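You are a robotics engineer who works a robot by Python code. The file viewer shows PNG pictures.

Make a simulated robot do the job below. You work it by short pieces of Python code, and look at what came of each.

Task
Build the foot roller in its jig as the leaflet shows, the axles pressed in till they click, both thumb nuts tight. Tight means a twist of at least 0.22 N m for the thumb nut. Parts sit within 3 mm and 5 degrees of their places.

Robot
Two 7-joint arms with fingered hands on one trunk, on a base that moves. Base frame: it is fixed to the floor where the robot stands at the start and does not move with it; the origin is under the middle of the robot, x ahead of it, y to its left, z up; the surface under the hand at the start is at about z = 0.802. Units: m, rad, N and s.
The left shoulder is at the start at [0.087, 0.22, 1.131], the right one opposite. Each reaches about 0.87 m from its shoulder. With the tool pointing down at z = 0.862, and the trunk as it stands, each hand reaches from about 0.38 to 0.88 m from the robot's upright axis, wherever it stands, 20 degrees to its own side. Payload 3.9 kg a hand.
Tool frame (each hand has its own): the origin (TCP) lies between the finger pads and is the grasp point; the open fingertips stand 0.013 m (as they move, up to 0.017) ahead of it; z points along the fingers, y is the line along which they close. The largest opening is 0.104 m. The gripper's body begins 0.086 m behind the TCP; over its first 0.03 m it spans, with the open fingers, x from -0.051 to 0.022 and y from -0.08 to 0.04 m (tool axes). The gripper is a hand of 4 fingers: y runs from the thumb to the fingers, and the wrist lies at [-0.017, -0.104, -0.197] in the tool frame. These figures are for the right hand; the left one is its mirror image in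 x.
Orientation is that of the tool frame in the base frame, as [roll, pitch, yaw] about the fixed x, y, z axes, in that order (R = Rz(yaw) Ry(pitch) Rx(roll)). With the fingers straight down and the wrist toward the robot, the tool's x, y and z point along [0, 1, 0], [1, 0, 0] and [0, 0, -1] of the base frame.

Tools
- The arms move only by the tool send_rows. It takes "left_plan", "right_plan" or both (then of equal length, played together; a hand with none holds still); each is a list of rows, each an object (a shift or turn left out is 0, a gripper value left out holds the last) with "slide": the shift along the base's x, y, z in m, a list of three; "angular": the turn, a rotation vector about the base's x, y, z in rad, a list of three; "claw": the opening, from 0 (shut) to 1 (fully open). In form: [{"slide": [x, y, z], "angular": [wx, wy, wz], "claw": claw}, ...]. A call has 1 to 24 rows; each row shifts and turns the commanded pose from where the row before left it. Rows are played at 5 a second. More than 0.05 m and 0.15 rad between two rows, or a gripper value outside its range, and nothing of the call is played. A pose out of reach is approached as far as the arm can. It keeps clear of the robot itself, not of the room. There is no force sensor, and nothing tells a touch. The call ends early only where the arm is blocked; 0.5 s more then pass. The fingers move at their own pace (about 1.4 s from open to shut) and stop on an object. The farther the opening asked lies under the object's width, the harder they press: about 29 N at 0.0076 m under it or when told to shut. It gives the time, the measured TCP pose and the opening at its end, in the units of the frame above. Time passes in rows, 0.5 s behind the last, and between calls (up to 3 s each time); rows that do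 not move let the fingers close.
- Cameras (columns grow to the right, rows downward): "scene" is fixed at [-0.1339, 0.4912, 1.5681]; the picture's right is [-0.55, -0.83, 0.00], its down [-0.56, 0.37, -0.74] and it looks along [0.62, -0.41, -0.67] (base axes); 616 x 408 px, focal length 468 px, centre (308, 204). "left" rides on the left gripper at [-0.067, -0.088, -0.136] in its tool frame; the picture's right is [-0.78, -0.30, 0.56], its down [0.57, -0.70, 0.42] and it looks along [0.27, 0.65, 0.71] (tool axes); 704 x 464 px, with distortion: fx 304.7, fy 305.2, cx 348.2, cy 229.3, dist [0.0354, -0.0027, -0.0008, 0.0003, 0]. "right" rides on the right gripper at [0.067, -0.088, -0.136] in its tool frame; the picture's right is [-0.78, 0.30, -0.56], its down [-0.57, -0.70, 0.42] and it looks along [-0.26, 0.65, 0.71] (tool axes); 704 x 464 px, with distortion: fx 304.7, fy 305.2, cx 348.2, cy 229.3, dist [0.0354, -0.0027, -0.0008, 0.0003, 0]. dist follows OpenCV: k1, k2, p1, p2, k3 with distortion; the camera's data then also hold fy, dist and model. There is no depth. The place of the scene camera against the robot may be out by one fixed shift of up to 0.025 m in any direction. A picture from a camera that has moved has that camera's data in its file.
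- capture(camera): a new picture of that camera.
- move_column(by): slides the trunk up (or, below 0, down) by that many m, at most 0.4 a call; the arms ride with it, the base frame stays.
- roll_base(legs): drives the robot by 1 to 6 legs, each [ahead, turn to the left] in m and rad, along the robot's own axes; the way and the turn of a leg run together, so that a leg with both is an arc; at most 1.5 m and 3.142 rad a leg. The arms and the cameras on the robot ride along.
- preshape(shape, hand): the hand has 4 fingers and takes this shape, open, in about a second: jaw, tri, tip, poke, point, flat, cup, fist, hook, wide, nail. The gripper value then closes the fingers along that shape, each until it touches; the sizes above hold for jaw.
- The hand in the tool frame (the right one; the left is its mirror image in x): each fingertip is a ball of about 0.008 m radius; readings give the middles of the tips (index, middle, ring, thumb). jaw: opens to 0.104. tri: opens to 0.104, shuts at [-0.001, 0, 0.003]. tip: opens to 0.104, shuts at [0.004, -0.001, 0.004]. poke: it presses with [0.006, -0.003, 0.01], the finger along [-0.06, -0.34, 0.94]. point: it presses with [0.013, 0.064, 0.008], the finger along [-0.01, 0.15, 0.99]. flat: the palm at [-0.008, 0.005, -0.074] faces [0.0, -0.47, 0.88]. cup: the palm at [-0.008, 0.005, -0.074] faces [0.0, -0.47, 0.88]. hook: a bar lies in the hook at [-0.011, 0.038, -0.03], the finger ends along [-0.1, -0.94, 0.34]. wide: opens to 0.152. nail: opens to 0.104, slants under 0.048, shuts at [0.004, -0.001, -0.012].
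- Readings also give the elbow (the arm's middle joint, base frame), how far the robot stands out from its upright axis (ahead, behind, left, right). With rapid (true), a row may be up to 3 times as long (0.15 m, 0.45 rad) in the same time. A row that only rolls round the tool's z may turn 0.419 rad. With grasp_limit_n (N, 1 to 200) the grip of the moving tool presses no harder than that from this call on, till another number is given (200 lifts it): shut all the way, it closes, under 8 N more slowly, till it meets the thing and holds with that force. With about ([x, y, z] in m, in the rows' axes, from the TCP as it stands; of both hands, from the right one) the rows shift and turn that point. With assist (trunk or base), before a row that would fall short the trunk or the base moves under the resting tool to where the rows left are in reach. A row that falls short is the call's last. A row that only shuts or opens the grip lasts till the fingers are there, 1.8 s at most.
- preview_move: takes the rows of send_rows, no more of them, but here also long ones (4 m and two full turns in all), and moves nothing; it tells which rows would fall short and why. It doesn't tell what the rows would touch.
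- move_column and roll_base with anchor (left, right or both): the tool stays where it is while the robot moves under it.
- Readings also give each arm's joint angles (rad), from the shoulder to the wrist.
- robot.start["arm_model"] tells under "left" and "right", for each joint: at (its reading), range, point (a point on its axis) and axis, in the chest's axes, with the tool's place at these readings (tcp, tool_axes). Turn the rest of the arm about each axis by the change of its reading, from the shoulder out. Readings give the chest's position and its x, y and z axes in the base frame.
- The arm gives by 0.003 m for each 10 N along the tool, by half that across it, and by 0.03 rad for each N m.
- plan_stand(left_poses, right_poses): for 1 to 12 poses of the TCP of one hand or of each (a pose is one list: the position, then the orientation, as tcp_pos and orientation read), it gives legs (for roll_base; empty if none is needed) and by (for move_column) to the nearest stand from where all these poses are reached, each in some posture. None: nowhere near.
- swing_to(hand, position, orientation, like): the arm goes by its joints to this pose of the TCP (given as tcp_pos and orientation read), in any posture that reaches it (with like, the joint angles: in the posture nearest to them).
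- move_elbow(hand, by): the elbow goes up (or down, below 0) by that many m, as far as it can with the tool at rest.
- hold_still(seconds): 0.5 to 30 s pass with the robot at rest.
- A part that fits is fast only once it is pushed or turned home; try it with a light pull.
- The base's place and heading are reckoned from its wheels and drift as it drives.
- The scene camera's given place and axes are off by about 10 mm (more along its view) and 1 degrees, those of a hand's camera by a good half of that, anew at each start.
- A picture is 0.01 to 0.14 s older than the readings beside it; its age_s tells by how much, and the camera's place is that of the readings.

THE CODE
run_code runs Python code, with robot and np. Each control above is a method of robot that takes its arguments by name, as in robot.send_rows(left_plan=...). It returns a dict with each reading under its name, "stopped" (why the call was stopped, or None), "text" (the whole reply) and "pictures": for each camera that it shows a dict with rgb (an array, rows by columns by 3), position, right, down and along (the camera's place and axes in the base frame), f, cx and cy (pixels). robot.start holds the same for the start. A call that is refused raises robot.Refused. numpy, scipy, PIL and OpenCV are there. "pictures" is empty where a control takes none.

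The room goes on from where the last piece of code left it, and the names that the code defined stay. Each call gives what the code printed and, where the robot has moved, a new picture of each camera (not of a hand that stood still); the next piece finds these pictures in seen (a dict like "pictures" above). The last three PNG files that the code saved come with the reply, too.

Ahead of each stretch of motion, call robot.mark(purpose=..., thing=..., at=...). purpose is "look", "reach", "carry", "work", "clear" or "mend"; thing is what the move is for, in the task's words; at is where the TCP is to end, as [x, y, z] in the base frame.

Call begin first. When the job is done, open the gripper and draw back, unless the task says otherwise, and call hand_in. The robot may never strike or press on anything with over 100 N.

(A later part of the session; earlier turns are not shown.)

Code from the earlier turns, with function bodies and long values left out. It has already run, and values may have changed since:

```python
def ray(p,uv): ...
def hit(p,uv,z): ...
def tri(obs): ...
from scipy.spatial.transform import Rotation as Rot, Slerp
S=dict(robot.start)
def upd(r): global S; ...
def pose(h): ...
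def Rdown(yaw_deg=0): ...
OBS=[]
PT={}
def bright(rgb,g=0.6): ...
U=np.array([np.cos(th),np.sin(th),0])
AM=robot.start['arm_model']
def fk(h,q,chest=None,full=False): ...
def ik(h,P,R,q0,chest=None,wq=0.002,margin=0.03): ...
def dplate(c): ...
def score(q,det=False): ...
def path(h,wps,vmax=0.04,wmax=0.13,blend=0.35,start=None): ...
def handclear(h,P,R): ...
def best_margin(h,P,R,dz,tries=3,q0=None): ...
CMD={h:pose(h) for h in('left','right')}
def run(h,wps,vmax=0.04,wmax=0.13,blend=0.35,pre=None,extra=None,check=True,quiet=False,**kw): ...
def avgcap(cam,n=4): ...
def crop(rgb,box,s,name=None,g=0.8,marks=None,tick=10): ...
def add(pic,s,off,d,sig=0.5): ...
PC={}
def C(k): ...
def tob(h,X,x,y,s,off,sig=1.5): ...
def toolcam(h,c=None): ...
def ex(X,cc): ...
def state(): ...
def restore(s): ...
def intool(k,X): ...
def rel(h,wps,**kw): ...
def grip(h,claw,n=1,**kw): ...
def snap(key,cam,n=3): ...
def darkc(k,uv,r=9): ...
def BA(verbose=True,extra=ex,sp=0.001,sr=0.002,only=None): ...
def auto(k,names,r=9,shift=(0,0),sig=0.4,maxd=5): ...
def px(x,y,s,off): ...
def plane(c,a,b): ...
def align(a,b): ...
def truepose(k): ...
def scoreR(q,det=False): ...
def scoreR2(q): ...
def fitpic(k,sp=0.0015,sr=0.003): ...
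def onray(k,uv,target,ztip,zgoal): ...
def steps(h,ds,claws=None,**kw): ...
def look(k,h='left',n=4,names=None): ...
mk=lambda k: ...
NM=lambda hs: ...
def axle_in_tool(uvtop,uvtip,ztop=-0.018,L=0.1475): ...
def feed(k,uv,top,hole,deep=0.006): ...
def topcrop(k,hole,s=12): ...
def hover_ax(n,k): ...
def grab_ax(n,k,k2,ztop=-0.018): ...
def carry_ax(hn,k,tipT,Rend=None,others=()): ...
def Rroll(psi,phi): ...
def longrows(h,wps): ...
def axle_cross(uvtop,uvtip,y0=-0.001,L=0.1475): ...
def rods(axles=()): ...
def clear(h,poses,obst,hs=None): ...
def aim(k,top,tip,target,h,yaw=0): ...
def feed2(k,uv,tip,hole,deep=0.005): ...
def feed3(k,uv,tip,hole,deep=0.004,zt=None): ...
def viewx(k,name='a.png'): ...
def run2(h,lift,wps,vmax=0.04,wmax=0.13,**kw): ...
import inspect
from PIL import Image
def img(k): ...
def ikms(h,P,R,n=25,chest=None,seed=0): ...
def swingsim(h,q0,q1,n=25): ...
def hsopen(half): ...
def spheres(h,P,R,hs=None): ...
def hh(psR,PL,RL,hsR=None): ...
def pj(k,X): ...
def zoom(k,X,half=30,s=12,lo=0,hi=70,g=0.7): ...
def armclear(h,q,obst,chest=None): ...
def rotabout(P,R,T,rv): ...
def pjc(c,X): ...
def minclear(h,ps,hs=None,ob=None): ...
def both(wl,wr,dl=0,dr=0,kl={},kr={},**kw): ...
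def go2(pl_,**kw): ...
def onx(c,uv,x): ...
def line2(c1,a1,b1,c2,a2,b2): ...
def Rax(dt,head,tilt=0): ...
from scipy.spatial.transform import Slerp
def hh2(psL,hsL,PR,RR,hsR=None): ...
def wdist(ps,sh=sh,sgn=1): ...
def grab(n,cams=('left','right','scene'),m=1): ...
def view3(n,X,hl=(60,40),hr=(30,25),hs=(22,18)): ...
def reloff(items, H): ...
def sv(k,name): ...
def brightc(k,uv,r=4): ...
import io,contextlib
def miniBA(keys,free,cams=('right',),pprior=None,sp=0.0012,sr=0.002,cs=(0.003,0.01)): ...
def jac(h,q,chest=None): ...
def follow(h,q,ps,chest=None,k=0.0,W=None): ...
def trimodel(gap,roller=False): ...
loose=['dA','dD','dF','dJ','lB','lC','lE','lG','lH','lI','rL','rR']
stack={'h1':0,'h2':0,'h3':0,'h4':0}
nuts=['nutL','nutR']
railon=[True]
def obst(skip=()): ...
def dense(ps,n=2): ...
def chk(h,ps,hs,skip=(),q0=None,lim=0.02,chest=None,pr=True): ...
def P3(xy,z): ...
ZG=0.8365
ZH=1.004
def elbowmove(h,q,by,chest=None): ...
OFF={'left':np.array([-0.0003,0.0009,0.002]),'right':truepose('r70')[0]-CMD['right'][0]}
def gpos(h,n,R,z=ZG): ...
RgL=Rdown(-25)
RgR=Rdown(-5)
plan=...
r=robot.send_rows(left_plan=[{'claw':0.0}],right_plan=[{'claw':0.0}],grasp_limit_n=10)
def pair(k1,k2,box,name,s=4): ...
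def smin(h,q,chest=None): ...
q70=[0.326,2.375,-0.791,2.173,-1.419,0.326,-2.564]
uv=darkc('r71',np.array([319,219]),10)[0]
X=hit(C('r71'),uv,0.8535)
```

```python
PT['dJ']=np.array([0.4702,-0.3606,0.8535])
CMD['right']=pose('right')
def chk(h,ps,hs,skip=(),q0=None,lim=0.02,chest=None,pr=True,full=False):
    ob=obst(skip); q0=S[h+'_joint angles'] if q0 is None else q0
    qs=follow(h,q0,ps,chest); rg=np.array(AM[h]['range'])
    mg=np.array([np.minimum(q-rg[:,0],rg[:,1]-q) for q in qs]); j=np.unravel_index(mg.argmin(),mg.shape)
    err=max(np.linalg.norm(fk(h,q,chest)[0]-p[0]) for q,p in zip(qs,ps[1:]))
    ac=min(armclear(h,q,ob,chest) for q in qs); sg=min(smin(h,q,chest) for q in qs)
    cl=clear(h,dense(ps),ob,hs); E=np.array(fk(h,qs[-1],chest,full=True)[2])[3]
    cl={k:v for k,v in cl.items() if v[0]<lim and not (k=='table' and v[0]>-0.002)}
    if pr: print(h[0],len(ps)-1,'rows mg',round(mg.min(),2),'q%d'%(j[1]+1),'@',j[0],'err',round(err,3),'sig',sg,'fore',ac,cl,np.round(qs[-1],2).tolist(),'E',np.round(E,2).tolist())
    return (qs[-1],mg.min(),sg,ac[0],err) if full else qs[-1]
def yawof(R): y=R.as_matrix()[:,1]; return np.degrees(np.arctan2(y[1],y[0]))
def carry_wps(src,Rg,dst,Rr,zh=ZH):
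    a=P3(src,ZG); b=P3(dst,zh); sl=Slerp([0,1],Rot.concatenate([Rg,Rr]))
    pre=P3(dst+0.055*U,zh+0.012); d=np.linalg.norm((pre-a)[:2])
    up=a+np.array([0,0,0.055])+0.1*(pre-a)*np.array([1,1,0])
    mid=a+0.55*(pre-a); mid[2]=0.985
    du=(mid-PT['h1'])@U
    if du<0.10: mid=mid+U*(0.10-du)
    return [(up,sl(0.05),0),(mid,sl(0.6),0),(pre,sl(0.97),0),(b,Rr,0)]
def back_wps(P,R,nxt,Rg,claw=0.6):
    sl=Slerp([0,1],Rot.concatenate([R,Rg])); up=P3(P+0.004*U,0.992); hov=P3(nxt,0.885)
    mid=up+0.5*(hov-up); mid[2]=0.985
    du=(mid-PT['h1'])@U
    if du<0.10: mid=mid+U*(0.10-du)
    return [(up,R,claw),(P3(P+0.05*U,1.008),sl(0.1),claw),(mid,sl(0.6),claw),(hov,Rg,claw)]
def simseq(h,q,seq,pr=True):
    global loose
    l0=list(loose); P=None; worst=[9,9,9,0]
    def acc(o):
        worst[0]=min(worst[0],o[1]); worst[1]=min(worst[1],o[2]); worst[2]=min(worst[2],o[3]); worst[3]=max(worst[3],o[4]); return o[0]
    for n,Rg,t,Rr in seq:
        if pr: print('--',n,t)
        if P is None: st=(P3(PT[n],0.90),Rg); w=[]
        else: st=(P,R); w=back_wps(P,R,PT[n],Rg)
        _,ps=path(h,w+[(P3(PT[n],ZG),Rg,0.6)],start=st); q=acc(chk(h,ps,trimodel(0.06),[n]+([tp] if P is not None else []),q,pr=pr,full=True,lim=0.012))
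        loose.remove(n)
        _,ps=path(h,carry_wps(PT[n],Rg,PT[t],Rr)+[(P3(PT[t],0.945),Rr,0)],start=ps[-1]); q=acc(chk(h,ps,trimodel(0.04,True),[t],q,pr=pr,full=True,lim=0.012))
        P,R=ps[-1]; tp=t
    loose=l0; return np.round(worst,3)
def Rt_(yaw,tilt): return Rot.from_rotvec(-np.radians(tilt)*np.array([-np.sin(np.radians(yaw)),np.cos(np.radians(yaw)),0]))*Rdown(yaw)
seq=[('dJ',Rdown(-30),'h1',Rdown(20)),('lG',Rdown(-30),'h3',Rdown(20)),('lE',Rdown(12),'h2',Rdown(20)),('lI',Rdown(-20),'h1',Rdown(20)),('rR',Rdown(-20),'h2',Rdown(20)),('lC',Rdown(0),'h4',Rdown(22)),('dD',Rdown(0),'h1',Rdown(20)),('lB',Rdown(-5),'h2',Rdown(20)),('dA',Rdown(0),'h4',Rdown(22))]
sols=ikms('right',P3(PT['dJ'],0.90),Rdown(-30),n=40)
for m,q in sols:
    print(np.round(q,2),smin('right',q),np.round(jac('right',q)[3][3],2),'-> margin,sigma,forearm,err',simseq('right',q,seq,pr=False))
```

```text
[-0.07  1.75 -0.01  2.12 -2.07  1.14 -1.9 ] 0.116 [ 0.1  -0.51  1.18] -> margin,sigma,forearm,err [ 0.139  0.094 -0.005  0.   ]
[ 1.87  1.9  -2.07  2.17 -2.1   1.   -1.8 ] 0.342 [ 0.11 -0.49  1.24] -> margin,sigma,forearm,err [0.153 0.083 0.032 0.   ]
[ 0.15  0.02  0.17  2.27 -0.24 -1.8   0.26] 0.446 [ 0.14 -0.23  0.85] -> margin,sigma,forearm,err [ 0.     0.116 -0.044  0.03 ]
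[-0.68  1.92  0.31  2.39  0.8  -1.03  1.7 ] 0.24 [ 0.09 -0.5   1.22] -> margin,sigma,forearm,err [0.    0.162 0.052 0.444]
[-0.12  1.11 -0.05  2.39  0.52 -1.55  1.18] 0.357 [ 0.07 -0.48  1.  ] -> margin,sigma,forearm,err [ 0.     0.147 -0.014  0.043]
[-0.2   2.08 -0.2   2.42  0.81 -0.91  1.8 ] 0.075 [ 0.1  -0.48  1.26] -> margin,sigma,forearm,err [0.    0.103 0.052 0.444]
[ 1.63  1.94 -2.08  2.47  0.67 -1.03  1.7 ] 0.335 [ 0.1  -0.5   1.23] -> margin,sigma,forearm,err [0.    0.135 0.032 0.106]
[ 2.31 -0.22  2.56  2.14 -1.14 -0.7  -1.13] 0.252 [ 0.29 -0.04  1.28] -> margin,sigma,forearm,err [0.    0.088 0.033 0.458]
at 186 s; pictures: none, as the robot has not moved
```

```python
print(simseq('right',sols[1][1],seq))
print()
print(simseq('right',sols[0][1],seq))
```

```text
-- dJ h1
r 3 rows mg 0.35 q4 @ 0 err 0.0 sig 0.306 fore (0.144, 'lG') {'lG': (0.001, 16)} [1.75, 1.76, -2.14, 2.13, -2.26, 0.9, -1.59] E [0.15, -0.49, 1.24]
r 18 rows mg 0.27 q4 @ 2 err 0.0 sig 0.316 fore (0.133, 'studR') {'lG': (-0.007, 15)} [2.1, 0.67, -1.67, 2.11, -1.86, 1.07, -1.46] E [0.33, -0.25, 1.32]
-- lG h3
r 17 rows mg 0.23 q4 @ 14 err 0.0 sig 0.319 fore (0.126, 'studR') {} [1.81, 1.68, -2.17, 2.25, -2.31, 1.0, -1.41] E [0.17, -0.48, 1.24]
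r 15 rows mg 0.21 q4 @ 14 err 0.0 sig 0.324 fore (0.135, 'studR') {} [2.08, 1.03, -1.8, 2.3, -1.92, 0.96, -1.61] E [0.3, -0.34, 1.32]
-- lE h2
r 9 rows mg 0.22 q4 @ 0 err 0.0 sig 0.303 fore (0.034, 'h4') {} [1.83, 0.66, -1.9, 1.73, -2.05, 0.84, -1.59] E [0.36, -0.27, 1.24]
r 10 rows mg 0.3 q4 @ 9 err 0.0 sig 0.309 fore (0.042, 'h3') {} [2.12, 0.84, -1.75, 2.21, -1.88, 1.0, -1.51] E [0.32, -0.29, 1.33]
-- lI h1
r 17 rows mg 0.31 q4 @ 0 err 0.0 sig 0.218 fore (0.157, 'studR') {} [1.66, 1.3, -2.08, 1.43, -1.79, 0.6, -2.08] E [0.27, -0.43, 1.22]
r 18 rows mg 0.41 q4 @ 17 err 0.0 sig 0.232 fore (0.144, 'studR') {} [2.16, 0.66, -1.73, 2.1, -1.83, 1.01, -1.44] E [0.32, -0.24, 1.33]
-- rR h2
r 14 rows mg 0.33 q4 @ 11 err 0.0 sig 0.347 fore (0.051, 'studR') {'postR': (-0.006, 22), 'studR': (-0.014, 22)} [1.89, 1.21, -2.13, 2.15, -2.22, 1.02, -1.22] E [0.28, -0.4, 1.27]
r 13 rows mg 0.3 q4 @ 12 err 0.0 sig 0.338 fore (0.056, 'studR') {'postR': (-0.006, 22), 'studR': (-0.019, 22)} [2.17, 0.82, -1.8, 2.21, -1.87, 0.96, -1.49] E [0.31, -0.29, 1.34]
-- lC h4
r 12 rows mg 0.31 q4 @ 0 err 0.0 sig 0.278 fore (0.075, 'plate') {} [1.77, 0.53, -1.94, 1.25, -1.8, 0.78, -1.82] E [0.37, -0.24, 1.21]
r 11 rows mg 0.15 q4 @ 10 err 0.0 sig 0.287 fore (0.081, 'plate') {'studR': (0.006, 11)} [2.1, 1.24, -1.91, 2.36, -1.92, 0.85, -1.8] E [0.26, -0.39, 1.31]
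-- dD h1
r 11 rows mg 0.16 q4 @ 0 err 0.0 sig 0.261 fore (0.084, 'studR') {'studR': (0.006, 11)} [1.75, 0.7, -1.97, 1.34, -1.82, 0.72, -1.88] E [0.36, -0.29, 1.22]
r 13 rows mg 0.41 q4 @ 11 err 0.0 sig 0.271 fore (0.089, 'studR') {} [2.2, 0.65, -1.76, 2.1, -1.81, 0.98, -1.43] E [0.32, -0.23, 1.34]
-- lB h2
r 16 rows mg 0.42 q4 @ 0 err 0.0 sig 0.162 fore (0.127, 'studR') {'wall': (0.007, 2)} [1.5, 0.48, -1.81, 0.54, -1.43, 0.71, -2.58] E [0.38, -0.25, 1.13]
r 16 rows mg 0.3 q4 @ 15 err 0.0 sig 0.192 fore (0.14, 'studR') {'wall': (0.011, 2)} [2.18, 0.82, -1.81, 2.21, -1.86, 0.95, -1.49] E [0.31, -0.28, 1.34]
-- dA h4
r 14 rows mg 0.23 q4 @ 13 err 0.0 sig 0.083 fore (0.032, 'plate') {'plate': (-0.021, 22), 'wall': (-0.002, 2)} [1.53, 0.12, -1.77, 0.26, -1.45, 0.78, -2.58] E [0.37, -0.15, 1.11]
r 14 rows mg 0.15 q4 @ 13 err 0.0 sig 0.15 fore (0.034, 'plate') {'plate': (-0.014, 22), 'wall': (0.002, 2), 'studR': (0.006, 11)} [2.08, 1.24, -1.89, 2.36, -1.92, 0.86, -1.8] E [0.26, -0.4, 1.31]
[0.153 0.083 0.032 0.   ]

-- dJ h1
r 3 rows mg 0.39 q4 @ 0 err 0.0 sig 0.157 fore (0.144, 'lG') {'lG': (0.001, 16)} [0.01, 1.56, -0.2, 2.1, -2.29, 1.14, -1.89] E [0.1, -0.51, 1.13]
r 18 rows mg 0.14 q6 @ 15 err 0.0 sig 0.222 fore (0.095, 'studR') {'lG': (-0.007, 15)} [1.11, 0.48, -0.91, 2.15, -2.42, 1.79, -1.96] E [0.35, -0.28, 1.04]
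-- lG h3
r 17 rows mg 0.14 q6 @ 4 err 0.0 sig 0.216 fore (0.101, 'studR') {} [0.11, 1.53, -0.29, 2.23, -2.36, 1.27, -1.77] E [0.11, -0.51, 1.12]
r 15 rows mg 0.19 q4 @ 14 err 0.0 sig 0.239 fore (0.127, 'studR') {} [0.92, 0.81, -0.74, 2.33, -2.3, 1.67, -2.12] E [0.31, -0.38, 1.04]
-- lE h2
r 9 rows mg 0.2 q4 @ 0 err 0.0 sig 0.402 fore (-0.005, 'studR') {} [0.91, 0.61, -0.92, 1.8, -2.55, 1.39, -2.18] E [0.32, -0.33, 1.01]
r 10 rows mg 0.18 q6 @ 7 err 0.0 sig 0.441 fore (0.01, 'studR') {} [1.02, 0.64, -0.83, 2.25, -2.37, 1.75, -2.03] E [0.34, -0.33, 1.04]
-- lI h1
r 17 rows mg 0.19 q6 @ 1 err 0.0 sig 0.392 fore (0.12, 'studR') {} [0.57, 1.11, -0.46, 1.47, -2.33, 1.13, -2.45] E [0.22, -0.46, 1.04]
r 18 rows mg 0.14 q6 @ 15 err 0.0 sig 0.405 fore (0.095, 'studR') {} [1.11, 0.48, -0.91, 2.15, -2.42, 1.79, -1.96] E [0.35, -0.28, 1.04]
-- rR h2
r 14 rows mg 0.16 q6 @ 3 err 0.0 sig 0.374 fore (0.052, 'studR') {'postR': (-0.006, 22), 'studR': (-0.014, 22)} [0.52, 1.16, -0.63, 2.19, -2.51, 1.51, -1.83] E [0.2, -0.47, 1.04]
r 13 rows mg 0.18 q6 @ 10 err 0.0 sig 0.38 fore (0.056, 'studR') {'postR': (-0.006, 22), 'studR': (-0.019, 22)} [1.02, 0.64, -0.84, 2.25, -2.37, 1.75, -2.03] E [0.34, -0.33, 1.04]
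-- lC h4
r 12 rows mg 0.2 q6 @ 1 err 0.0 sig 0.409 fore (0.024, 'studR') {} [1.04, 0.47, -0.87, 1.33, -2.57, 1.3, -2.23] E [0.35, -0.28, 1.03]
r 11 rows mg 0.14 q4 @ 10 err 0.0 sig 0.35 fore (0.033, 'studR') {'studR': (0.006, 11)} [0.79, 1.0, -0.61, 2.37, -2.2, 1.54, -2.26] E [0.27, -0.43, 1.05]
-- dD h1
r 11 rows mg 0.16 q4 @ 0 err 0.0 sig 0.354 fore (0.052, 'studR') {'studR': (0.006, 11)} [0.96, 0.62, -0.81, 1.41, -2.51, 1.26, -2.31] E [0.33, -0.33, 1.03]
r 13 rows mg 0.15 q6 @ 10 err 0.0 sig 0.432 fore (0.055, 'studR') {} [1.11, 0.48, -0.91, 2.15, -2.41, 1.79, -1.96] E [0.36, -0.28, 1.05]
-- lB h2
r 16 rows mg 0.17 q6 @ 1 err 0.0 sig 0.19 fore (0.102, 'studR') {'wall': (0.007, 2)} [1.18, 0.41, -0.69, 0.6, -2.45, 0.98, -2.69] E [0.37, -0.26, 1.07]
r 16 rows mg 0.19 q6 @ 13 err 0.0 sig 0.232 fore (0.109, 'studR') {'wall': (0.011, 2)} [1.03, 0.64, -0.84, 2.25, -2.36, 1.74, -2.03] E [0.34, -0.33, 1.04]
-- dA h4
r 14 rows mg 0.21 q6 @ 1 err 0.0 sig 0.094 fore (0.032, 'plate') {'plate': (-0.021, 22), 'wall': (-0.002, 2)} [1.35, 0.11, -0.72, 0.34, -2.52, 0.93, -2.62] E [0.37, -0.16, 1.09]
r 14 rows mg 0.14 q4 @ 13 err 0.0 sig 0.17 fore (0.034, 'plate') {'plate': (-0.014, 22), 'wall': (0.002, 2), 'studR': (0.006, 11)} [0.79, 1.0, -0.61, 2.37, -2.2, 1.54, -2.26] E [0.27, -0.43, 1.05]
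[ 0.139  0.094 -0.005  0.   ]
at 186 s; pictures: none, as the robot has not moved
```

```python
robot.mark(purpose='mend',thing='dark roller',at=[0.47,-0.36,0.94])
P,R=CMD['right']
run('right',[(P+np.array([0.002,0,0.03]),Slerp([0,1],Rot.concatenate([R,Rdown(-8)]))(0.5),0.0),(P+np.array([0.015,0.01,0.095]),Rdown(-12),0.6)],vmax=0.014)
qR=np.array(S['right_joint angles'])
Pn=P3(PT['dJ'],0.93); Rn=Rdown(-14)
for like in ([1.85,1.95,-2.07,2.15,-2.0,0.8,-2.05],[1.5,1.9,-1.75,2.15,-2.0,0.8,-2.1]):
    q,e=ik('right',Pn,Rn,np.array(like)); ps=swingsim('right',qR,q)
    print(np.round(q,2),round(e,4),smin('right',q),np.round([p for p,_ in ps[::4]],3).tolist(),minclear('right',ps,trimodel(0.062),obst()))
    _,p2=path('right',[(P3(PT['dJ'],ZG),Rn,0.6)],start=(Pn,Rn)); chk('right',p2,trimodel(0.056),['dJ'],q)
```

```text
8 rows; err mm [ 1.  -0.4  0.5] rot [-0.    -0.007 -0.001]
right [ 0.4516 -0.3849  0.9526] [ 3.135 -0.001  1.36 ] open 0.0619 q [0.333, 2.356, -0.665, 2.142, -1.417, 0.452, -2.485] elb [0.06, -0.4427, 1.3292]
t 187.8 stopped None chest [0.0006, -0.0008, 1.1351]
[ 1.87  2.04 -2.03  2.16 -1.91  0.86 -2.28] 0.0 0.309 [[0.452, -0.385, 0.952], [0.449, -0.402, 0.956], [0.449, -0.407, 0.952], [0.451, -0.401, 0.944], [0.457, -0.388, 0.937], [0.463, -0.373, 0.931], [0.47, -0.361, 0.93]] (0.067, 'dJ')
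r 4 rows mg 0.36 q4 @ 0 err 0.0 sig 0.235 fore (0.149, 'lG') {'lG': (0.012, 16)} [1.74, 1.84, -2.15, 2.11, -2.2, 0.67, -1.94] E [0.13, -0.5, 1.23]
[ 1.54  2.03 -1.71  2.16 -1.88  0.83 -2.26] 0.0 0.3 [[0.452, -0.385, 0.952], [0.45, -0.396, 0.953], [0.45, -0.399, 0.949], [0.452, -0.394, 0.943], [0.457, -0.384, 0.937], [0.463, -0.372, 0.932], [0.47, -0.361, 0.93]] (0.067, 'dJ')
r 4 rows mg 0.35 q4 @ 0 err 0.0 sig 0.245 fore (0.149, 'lG') {'lG': (0.012, 16)} [1.42, 1.86, -1.81, 2.11, -2.18, 0.69, -1.97] E [0.12, -0.5, 1.23]
at 188 s; pictures: scene, right
```

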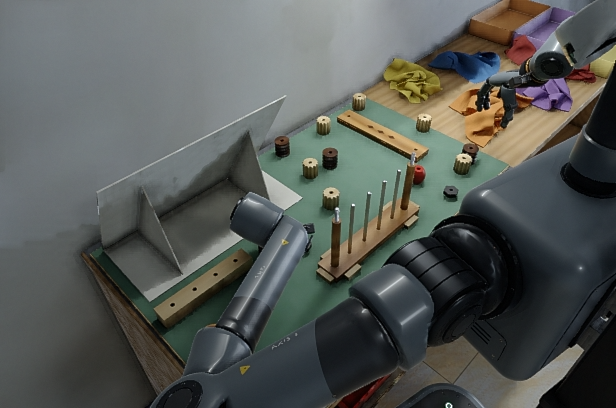

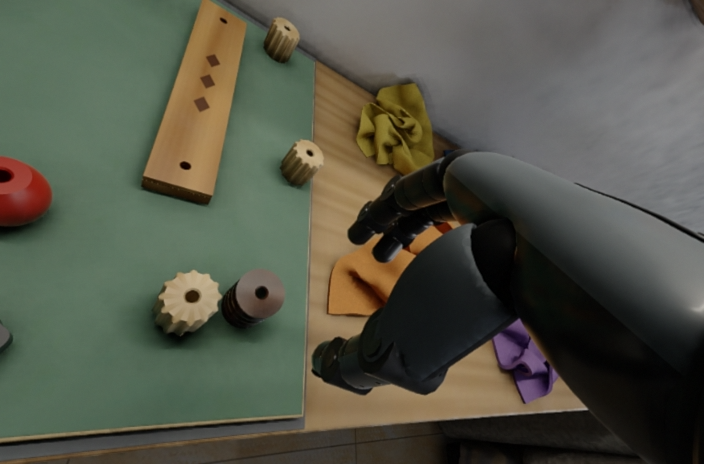

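```python
like=[1.70,2.03,-1.87,2.16,-1.9,0.85,-2.27]
r=robot.swing_to(hand='right',position=Pn.tolist(),orientation=Rn.as_euler('xyz').tolist(),like=like); upd(r); CMD['right']=(Pn.copy(),Rn)
print(r['stopped'],S['right_joint angles'],np.round((pose('right')[0]-Pn)*1000,1),S['right_elbow'])
# the left roller in the hand
auto('l71',['nutL'],r=10,sig=0.4); auto('l71',['lE'],r=8,sig=0.7); fitpic('l71')
uvb=darkc('l71',px(965-720,334,4,(270,200)),9)[0]; print(uvb)
Pt,Rt=truepose('l71'); Xb=hit(C('l71'),uvb,0.8535); print('bore',Xb,Rt.inv().apply(Xb-Pt),Pt-CMD['left'][0])
tips=np.array(S['left_fingertips']); print(tips,S['left_opening'])
def circ(tips):
    a,b,c=tips[0,:2],tips[1,:2],tips[3,:2]
    A=2*np.array([b-a,c-a]); x=np.linalg.solve(A,[b@b-a@a,c@c-a@a]); return x,np.linalg.norm(x-a)
print(circ(tips))
RrL=Rdown(-20)
w=carry_wps(PT['dF'],RgL,PT['h4'],RrL); w[0]=(w[0][0]+np.array([0.008,0,0]),w[0][1],0); w[1]=(w[1][0]+np.array([0.02,0,0]),w[1][1],0)
_,ps=path('left',w); q=chk('left',ps,trimodel(0.035,True),['dF'])
_,p2=path('left',[(P3(PT['h4'],0.93),RrL,0)],start=ps[-1]); chk('left',p2,trimodel(0.05,True),['dF','h4'],q)
```

```text
None [1.496, 2.025, -1.663, 2.162, -1.88, 0.826, -2.251] [ 0.9 -0.1 -0.1] [0.0719, -0.4921, 1.237]
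nutL [450.  206.9] [1.3 0.6] 154
lE [450.8   4.2] [0.4 0.5] 69
fit l71 [-0.6 -0.3  0.1  0.7 -0.1  1.2] res [-0.1 -0.   0.3 -0. ]
[328.8097 281.2613]
bore [0.47   0.2369 0.8535] [ 0.0027  0.0023 -0.0147] [ 0.0006 -0.0001  0.0043]
[[-0.0088  0.0223  0.0036]
 [ 0.0103  0.0233  0.0045]
 [ 0.0308 -0.0052 -0.0638]
 [ 0.0001 -0.0258  0.0032]] 0.0304
(array([ 0.002 , -0.0006]), np.float64(0.025289685433245928))
l 12 rows mg 0.05 q4 @ 3 err 0.0 sig 0.292 fore (0.095, 'studL') {'table': (-0.002, 26), 'h4': (0.013, 28)} [1.07, 0.63, -0.97, 2.45, 0.77, -1.84, 1.36] E [0.34, 0.32, 1.05]
l 3 rows mg 0.06 q4 @ 0 err 0.0 sig 0.447 fore (0.06, 'studL') {'postR': (0.013, 0), 'studR': (0.017, 4), 'h3': (0.015, 12)} [0.97, 0.68, -1.17, 2.43, 0.55, -1.69, 1.37] E [0.32, 0.34, 1.03]
at 190 s; pictures: scene, right
```

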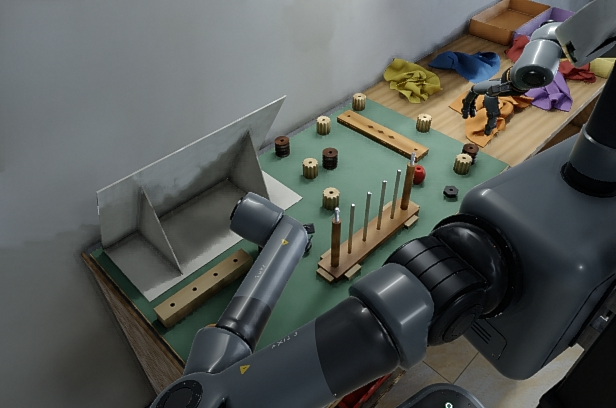

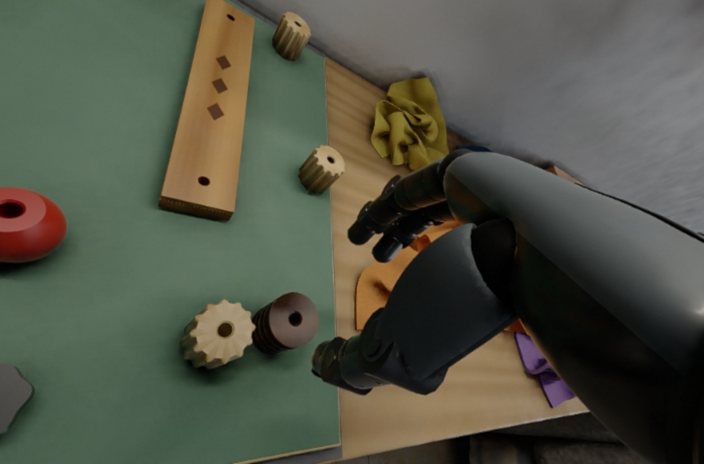

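```python
print(Rt.inv().apply(hit(C('l71'),np.array([331.0,283.1]),0.8535)-Pt))
OFF['left']=np.array([0.0,0.0005,0.003])
bt=np.array([0.0015,0.0005,0])
dst=PT['h4']-RrL.apply(bt)-OFF['left']
w=carry_wps(PT['dF'],RgL,dst,RrL,ZH-0.002); w[0]=(w[0][0]+np.array([0.008,0,0]),w[0][1],0); w[1]=(w[1][0]+np.array([0.02,0,0]),w[1][1],0)
robot.mark(purpose='carry',thing='dark roller, layer 1',at=[float(dst[0]),float(dst[1]),0.935])
run('left',w,vmax=0.035); loose.remove('dF')
grab(72,('left','scene'),3); print(S['left_opening'],S['left_fingertips'])
def jigmarks(k): return pj(k,[PT[n] for n in ['th1','th2','th3','th4','studL','studR','h1','h2','h3','h4']])
crop(img('l72'),(0,0,704,464),2,'a.png',g=0.65,marks=jigmarks('l72'))
crop(img('s72'),(320,120,460,260),7,'b.png',g=0.7,marks=jigmarks('s72'))
```

```text
[ 0.0017  0.0004 -0.0147]
13 rows; err mm [-0.3 -1.6  2.7] rot [ 0.003 -0.005  0.   ]
left [ 0.4019 -0.05    1.0047] [ 3.138 -0.005  1.222] open 0.03 q [1.094, 0.627, -0.977, 2.452, 0.777, -1.848, 1.374] elb [0.3491, 0.3191, 1.0547]
t 193.4 stopped None chest [0.0002, 0.0009, 1.1349]
0.03 [[-0.0085, 0.0226, 0.0048], [0.0103, 0.0233, 0.0045], [0.0308, -0.0052, -0.0638], [-0.0006, -0.0263, 0.0019]]
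at 193 s; pictures: scene, left, a.png, b.png
```

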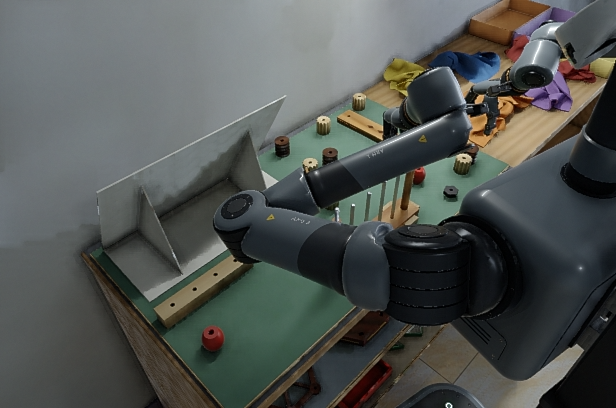

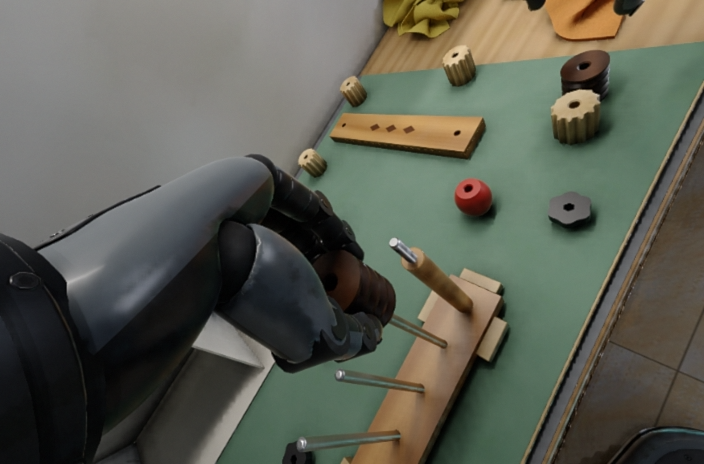

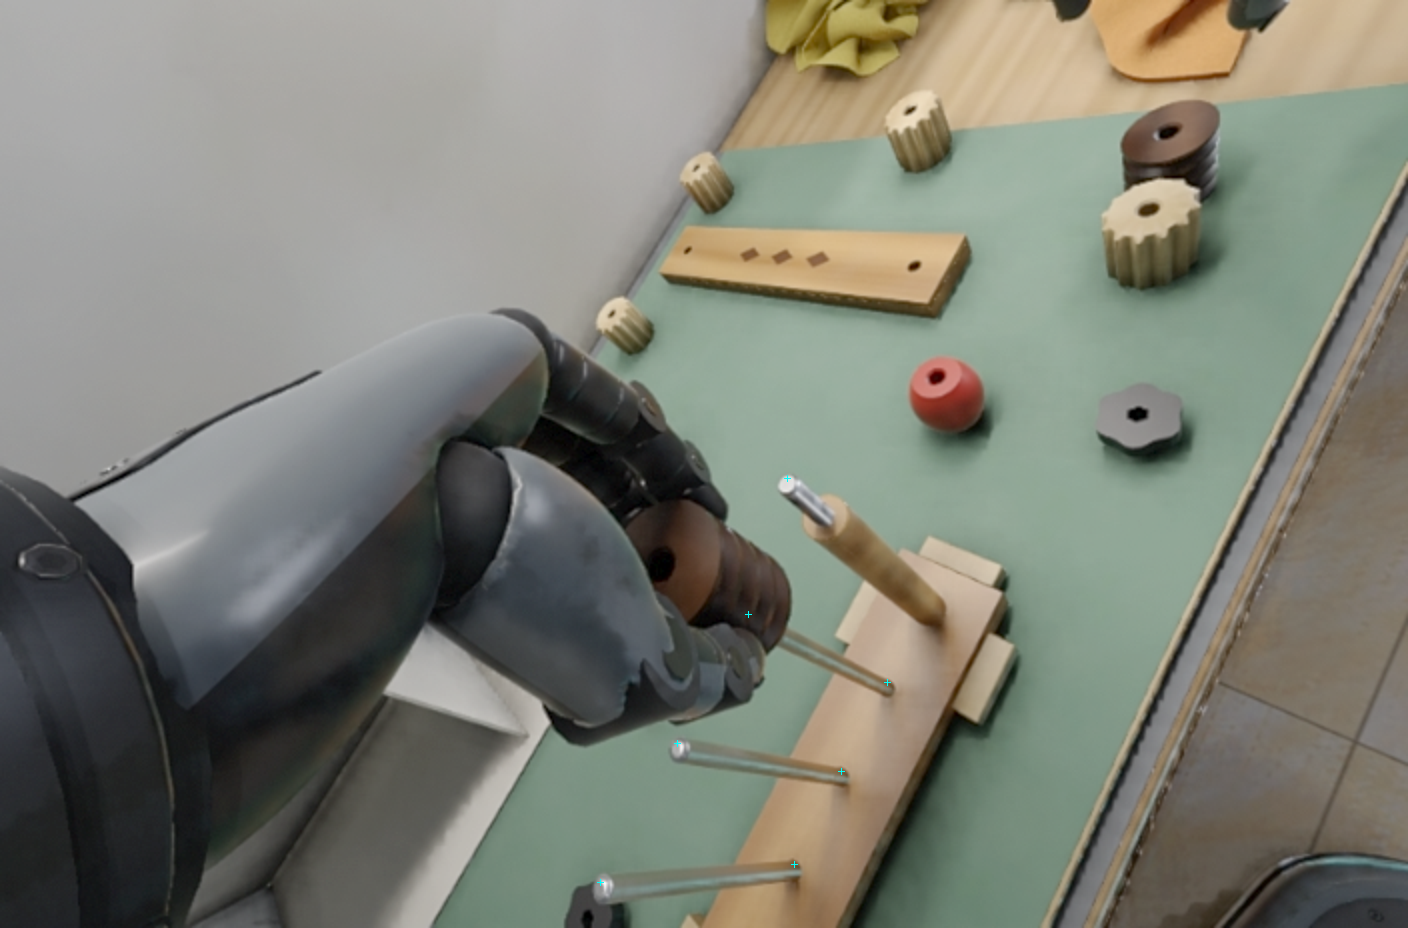

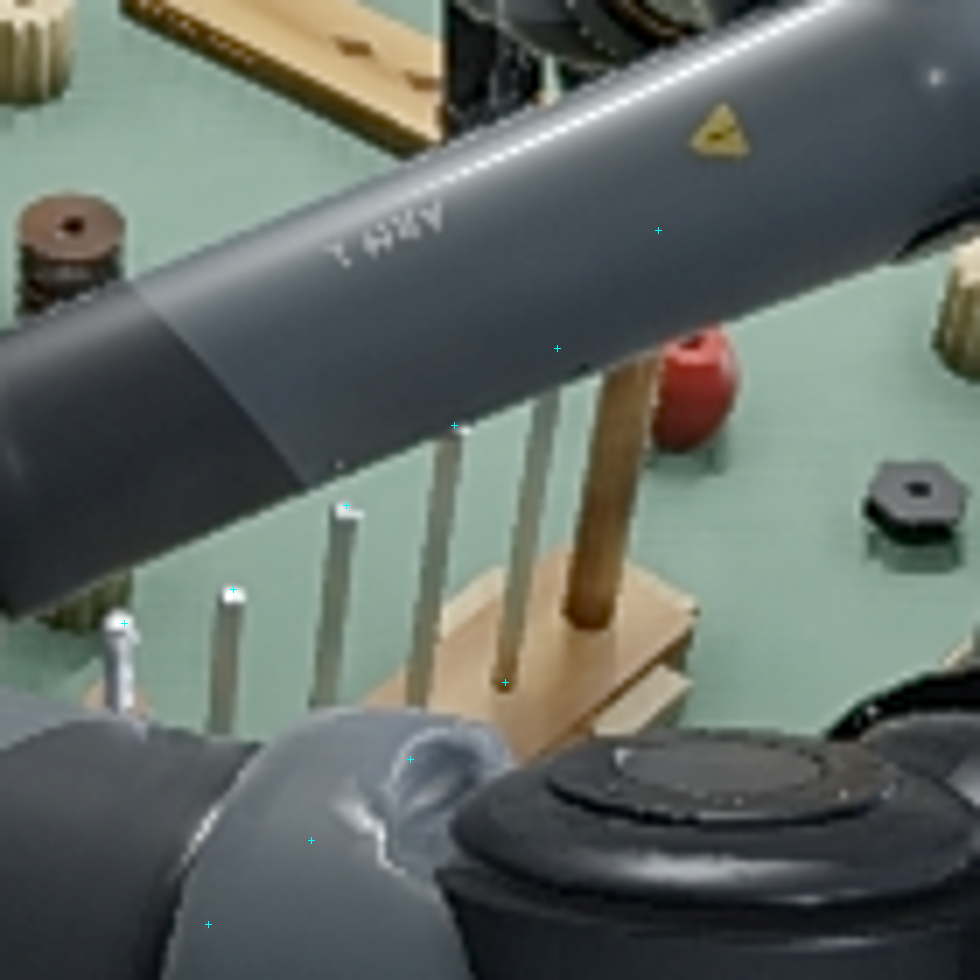

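```python
def vis(k,X):
    c=C(k); d=np.asarray(X)-c['position']; uv=pj(k,X)[0]
    return d@c['along']>0.03 and 8<uv[0]<696 and 8<uv[1]<456
def lm(k,names=None,extra=(),quiet=True,**kw):
    global OBS
    OBS[:]=[o for o in OBS if o[1]!=k]; PC.pop(k,None)
    names=(loose+nuts+(['railN','railF','dia1','dia2','dia3'] if railon[0] else [])) if names is None else names
    h='left' if k[0]=='l' else 'right'; c=C(k); got=[]
    for it in range(2):
        OBS[:]=[o for o in OBS if o[1]!=k]; got=[]
        for n in names:
            if not vis(k,PT[n]): continue
            uv=pj(k,PT[n])[0]
            u_=uv[0] if h=='left' else 704-uv[0]
            if (u_<285 and uv[1]>145+max(0,(250-u_))*0.3) or (u_<420 and u_>=285 and 150+(u_-270)*0.5<uv[1]<430 and u_<410 and not kw.get('open')): continue
            dist=np.linalg.norm(PT[n]-c['position']); rp=0.0045*305/dist
            try: o=darkc(k,uv,int(round(rp*1.3+ (4 if it==0 else 2))))
            except Exception: continue
            if np.linalg.norm(o[0]-uv)<(6 if it==0 else 1.5): OBS.append((n,k,o[0],0.45)); got.append(n)
        for n,uv,sg in extra: OBS.append((n,k,np.array(uv,float),sg))
        buf=io.StringIO()
        with contextlib.redirect_stdout(buf): fitpic(k,sp=0.002,sr=0.004)
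    print(got,buf.getvalue().strip()); Pt,Rt=truepose(k); print('true-cmd',np.round((Pt-CMD[h][0])*1000,1),np.round((Rt*CMD[h][1].inv()).as_rotvec(),4))
    return Pt,Rt
Pt,Rt=lm('l72')
crop(img('l72'),(285,225,485,462),5,'a.png',g=0.6,marks=jigmarks('l72'))
```

```text
['dJ', 'lB', 'lG', 'lH', 'lI', 'rR', 'nutR', 'railN', 'railF', 'dia1', 'dia2', 'dia3'] fit l72 [ 0.4 -1.2  1.3  2.9 -0.8 -2.3] res [-0.8  0.4  0.  -0.1  0.1 -0.3 -0.1 -0.   0.1 -0.4 -0.   0.4  0.2 -0.1  0.2 -0.1  0.   0.   0.1 -0.   0.  -0.   0.1 -0. ]
true-cmd [ 0.5 -2.8  3.7] [ 0.0012 -0.0085 -0.0007]
at 193 s; pictures: a.png
```

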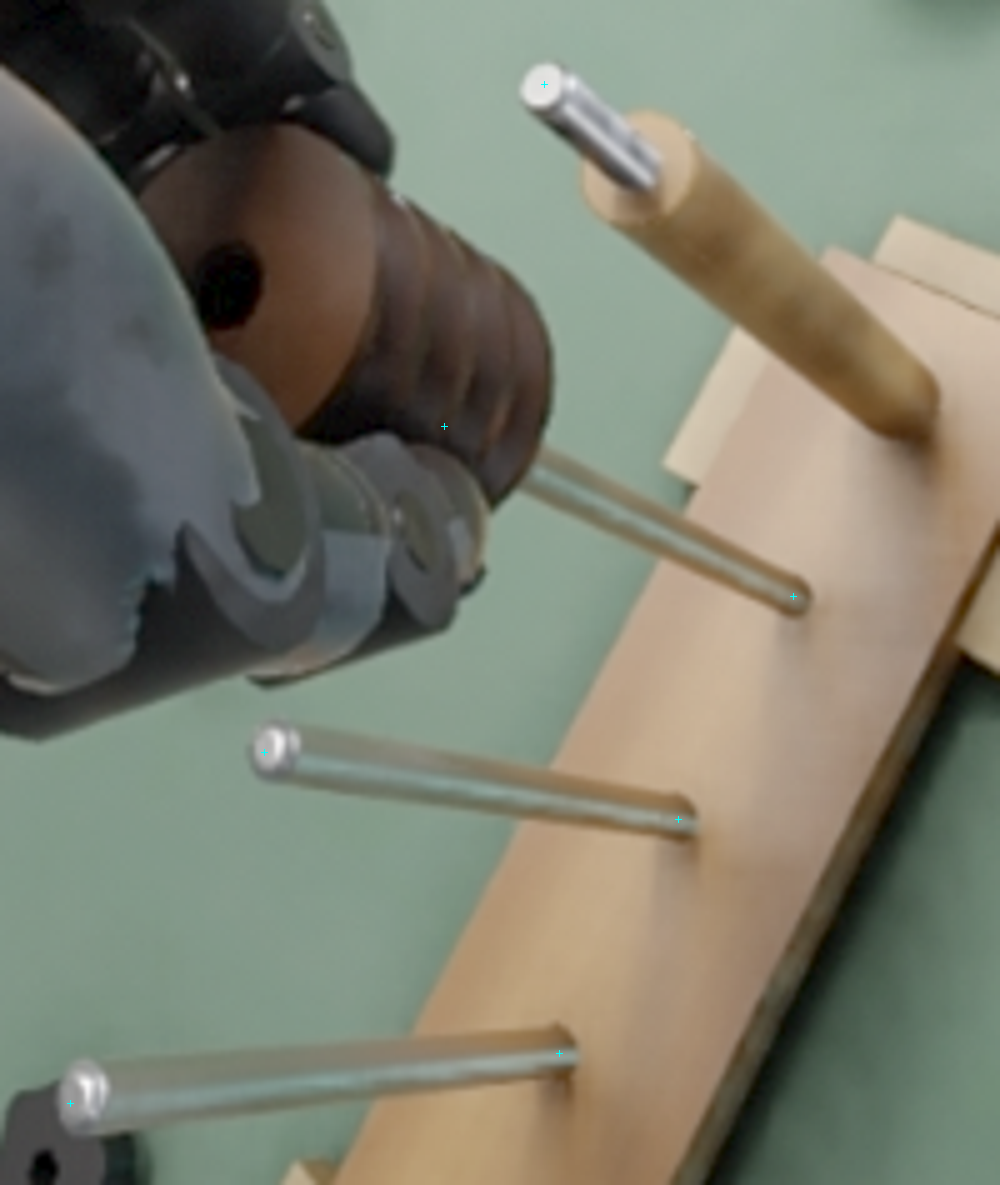

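```python
import cv2
def overlay(k,top,axis,r=0.018,H=0.0415,name='a.png',s=7,tgt=None):
    h='left' if k[0]=='l' else 'right'; tcam=toolcam(h)
    axis=np.array(axis)/np.linalg.norm(axis); e1_=np.cross(axis,[0,1,0]); e1_/=np.linalg.norm(e1_); e2_=np.cross(axis,e1_)
    box=(295,225,445,365) if h=='left' else (255,225,405,365)
    im=np.array(Image.fromarray(bright(img(k),0.55) if 'g' in inspect.signature(bright).parameters else bright(img(k))).crop(box).resize(((box[2]-box[0])*s,(box[3]-box[1])*s),Image.BICUBIC))
    def dot(uv,col,rad=1): cv2.circle(im,(int(round((uv[0]-box[0]+0.5)*s-0.5)),int(round((uv[1]-box[1]+0.5)*s-0.5))),rad,col,-1)
    rr=r if np.ndim(r) else [r,r]
    zs=np.linspace(0,H,len(rr))
    for z,r_ in list(zip(zs,rr))+[(0,0.0042)]:
        for t in np.linspace(0,2*np.pi,48 if r_>0.01 else 16,endpoint=False): dot(pjc(tcam,top+axis*z+r_*(np.cos(t)*e1_+np.sin(t)*e2_))[0],(0,255,255) if z==0 else (255,255,0))
    if tgt is not None:
        for z in np.linspace(0,0.1385,15): dot(pj(k,PT[tgt]+[0,0,z])[0],(255,0,255),2)
    Image.fromarray(im).save(name)
def onz(h,uv,z):
    c=toolcam(h); d=np.ravel(ray(c,np.array(uv,float))); p=np.array(c['position']); return p+d*(z-p[2])/d[2]
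top=onz('left',px(229,286,5,(285,225)),-0.0152); print(top)
overlay('l72',top,[0,0,1],tgt='h4')
bot=Pt+Rt.apply(top+np.array([0,0,0.0415])); print('bottom - axle top',np.round((bot-PT['th4'])*1000,1),'top',np.round((Pt+Rt.apply(top)-PT['th4'])*1000,1))
```

```text
[ 0.0015  0.0009 -0.0152]
bottom - axle top [ 1.1 -3.4 10.3] top [ 0.8 -3.5 51.8]
at 193 s; pictures: a.png
```

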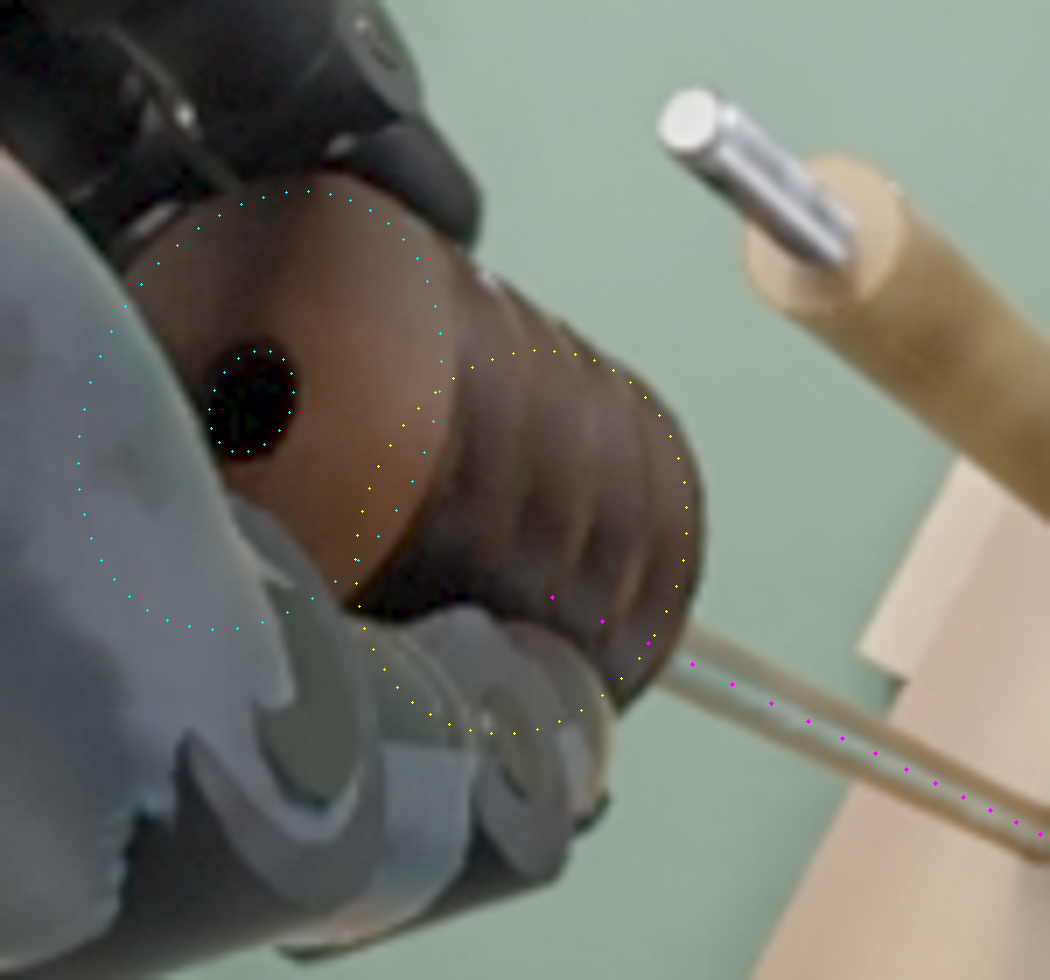

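```python
def roi(k):
    h='left' if k[0]=='l' else 'right'; im=img(k).astype(np.float32).mean(2)
    return im[252:312,322:385] if h=='left' else im[252:312,315:378]
def slip(k1,k2):
    a=roi(k1); b=img(k2).astype(np.float32).mean(2); x0=322 if k1[0]=='l' else 315
    a=a[8:52,4:-14] if k1[0]=='l' else a[8:52,14:-4]; x0+=4 if k1[0]=='l' else 14
    r=cv2.matchTemplate(b[260-15:304+15,x0-15:x0+a.shape[1]+15],a,cv2.TM_CCOEFF_NORMED); j=np.unravel_index(r.argmax(),r.shape)
    return (j[1]-15,j[0]-15,round(float(r.max()),2))
def thread1(h,d,gap,k0,k1):
    e0=pose(h)[0]-CMD[h][0]
    steps(h,[[0.6*d[0],0.6*d[1],-0.25*gap],[0.4*d[0],0.4*d[1],-0.3*gap],[0,0,-0.3*gap],[0,0,-0.004-0.15*gap],[0,0,-0.005],[0,0,-0.004]])
    snap(k1,h,1); e1=pose(h)[0]-CMD[h][0]; sp=slip(k0,k1); print('give',np.round((e1-e0)*1000,1),'slip',sp)
    return (e1-e0)[2]<0.003 and abs(sp[0])<=2 and abs(sp[1])<=2
ok=thread1('left',[-0.001,0.0034],0.0103,'l72','l73'); print(ok)
overlay('l73',top,[0,0,1],r=0.0195)
```

```text
err mm [ 0.  -0.7  3. ] rot [ 0.006  0.001 -0.003] pos [ 0.4012 -0.0457  0.9817] open 0.0302 None 195.1
give [0.3 0.9 0.3] slip (np.int64(-1), np.int64(-1), 0.94)
True
at 195 s; pictures: scene, left, a.png
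```

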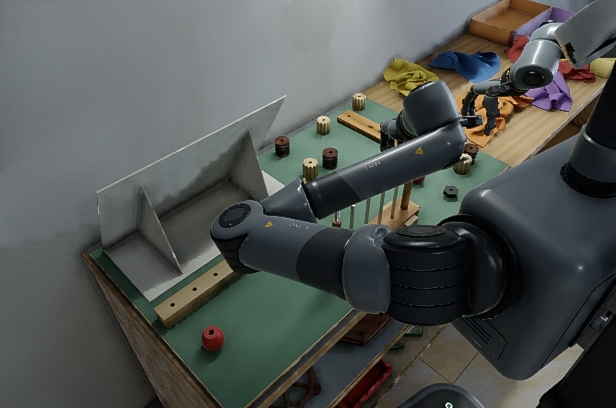

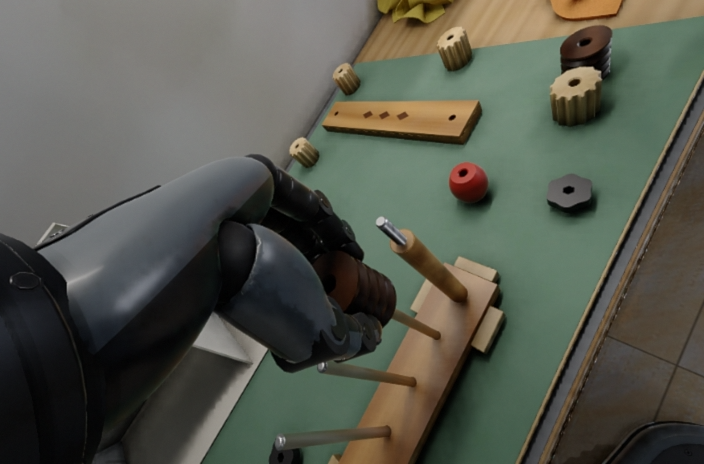

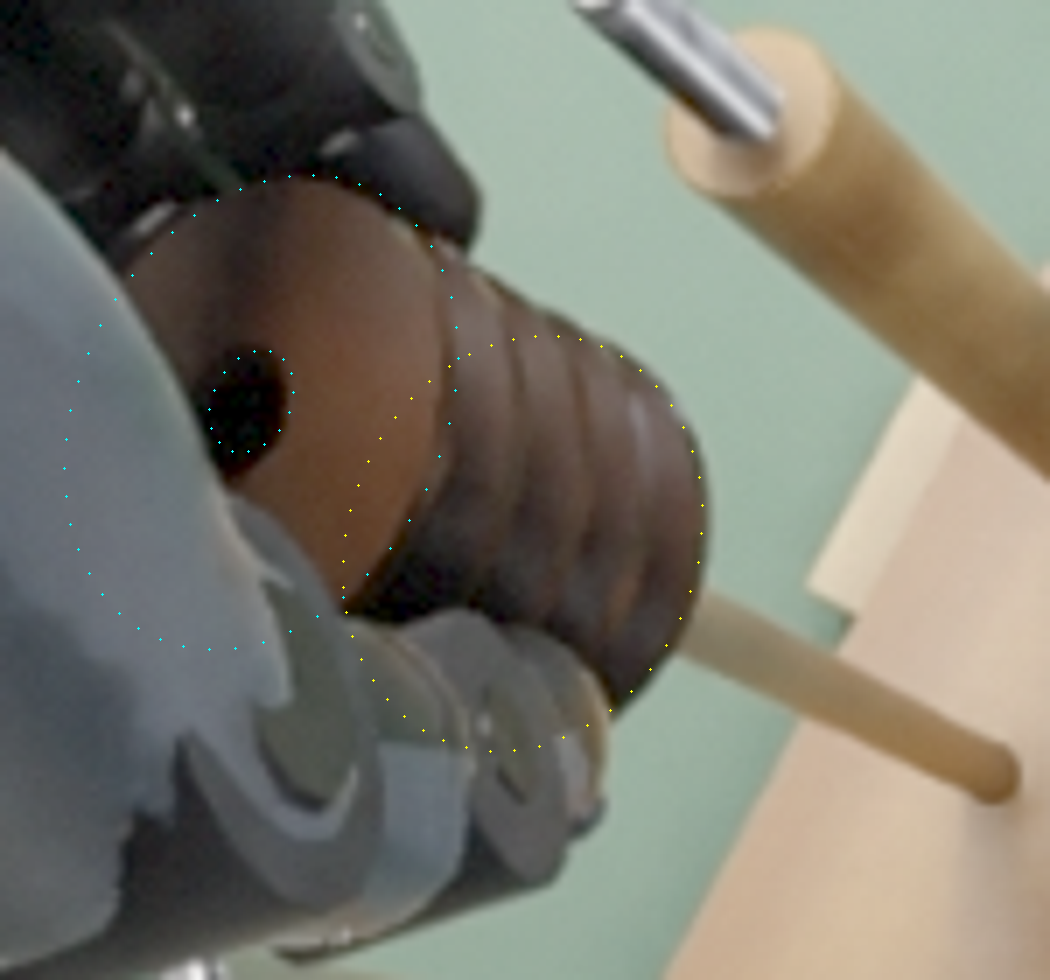

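```python
steps('left',[[0,-0.0005,-0.008],[0,-0.0003,-0.012],[0,0,-0.012],[0,0,-0.010],[0,0,-0.005]])
snap('l74','left',1); print(slip('l72','l74'))
overlay('l74',top,[0,0,1],r=0.0195)
robot.mark(purpose='clear',thing='dark roller, layer 1',at=[0.41,-0.045,1.0])
grip('left',0.46)
snap('l75','left',2); stack['h4']=1
crop(img('l75'),(280,180,580,400),4,'b.png',g=0.6)
P,R=CMD['left']; RgL=Rdown(5)
wl=[(P3(P,0.992),R,0.46),(P3(P+0.06*U,1.015),R,0.5),(np.array([0.49,0.17,1.03]),Rdown(-12),0.58),(np.array([0.41,0.36,0.99]),Rdown(0),0.58),(gpos('left','rL',RgL,0.92),RgL,0.58)]
_,ps=path('left',wl); q=chk('left',ps,trimodel(0.055),['h4','rL'])
```

```text
err mm [-1.2 -0.5  2.9] rot [ 0.007  0.    -0.003] pos [ 0.4    -0.0463  0.9346] open 0.0302 None 196.5
(np.int64(0), np.int64(0), 0.94)
opening 0.0469 tips [[-0.0102, 0.0316, 0.0039], [0.0111, 0.0321, 0.0038], [0.0296, -0.0073, -0.0551], [-0.0003, -0.0318, 0.0024]] err [-0.6  0.6  3.6] None 198.0
l 18 rows mg 0.0 q4 @ 10 err 0.046 sig 0.293 fore (0.07, 'studL') {'postR': (0.013, 0), 'studR': (0.017, 3), 'h3': (0.015, 12)} [-0.68, 0.7, 0.64, 2.51, 0.92, -1.39, 0.28] E [-0.09, 0.41, 0.97]
at 198 s; pictures: scene, left, a.png, b.png
```

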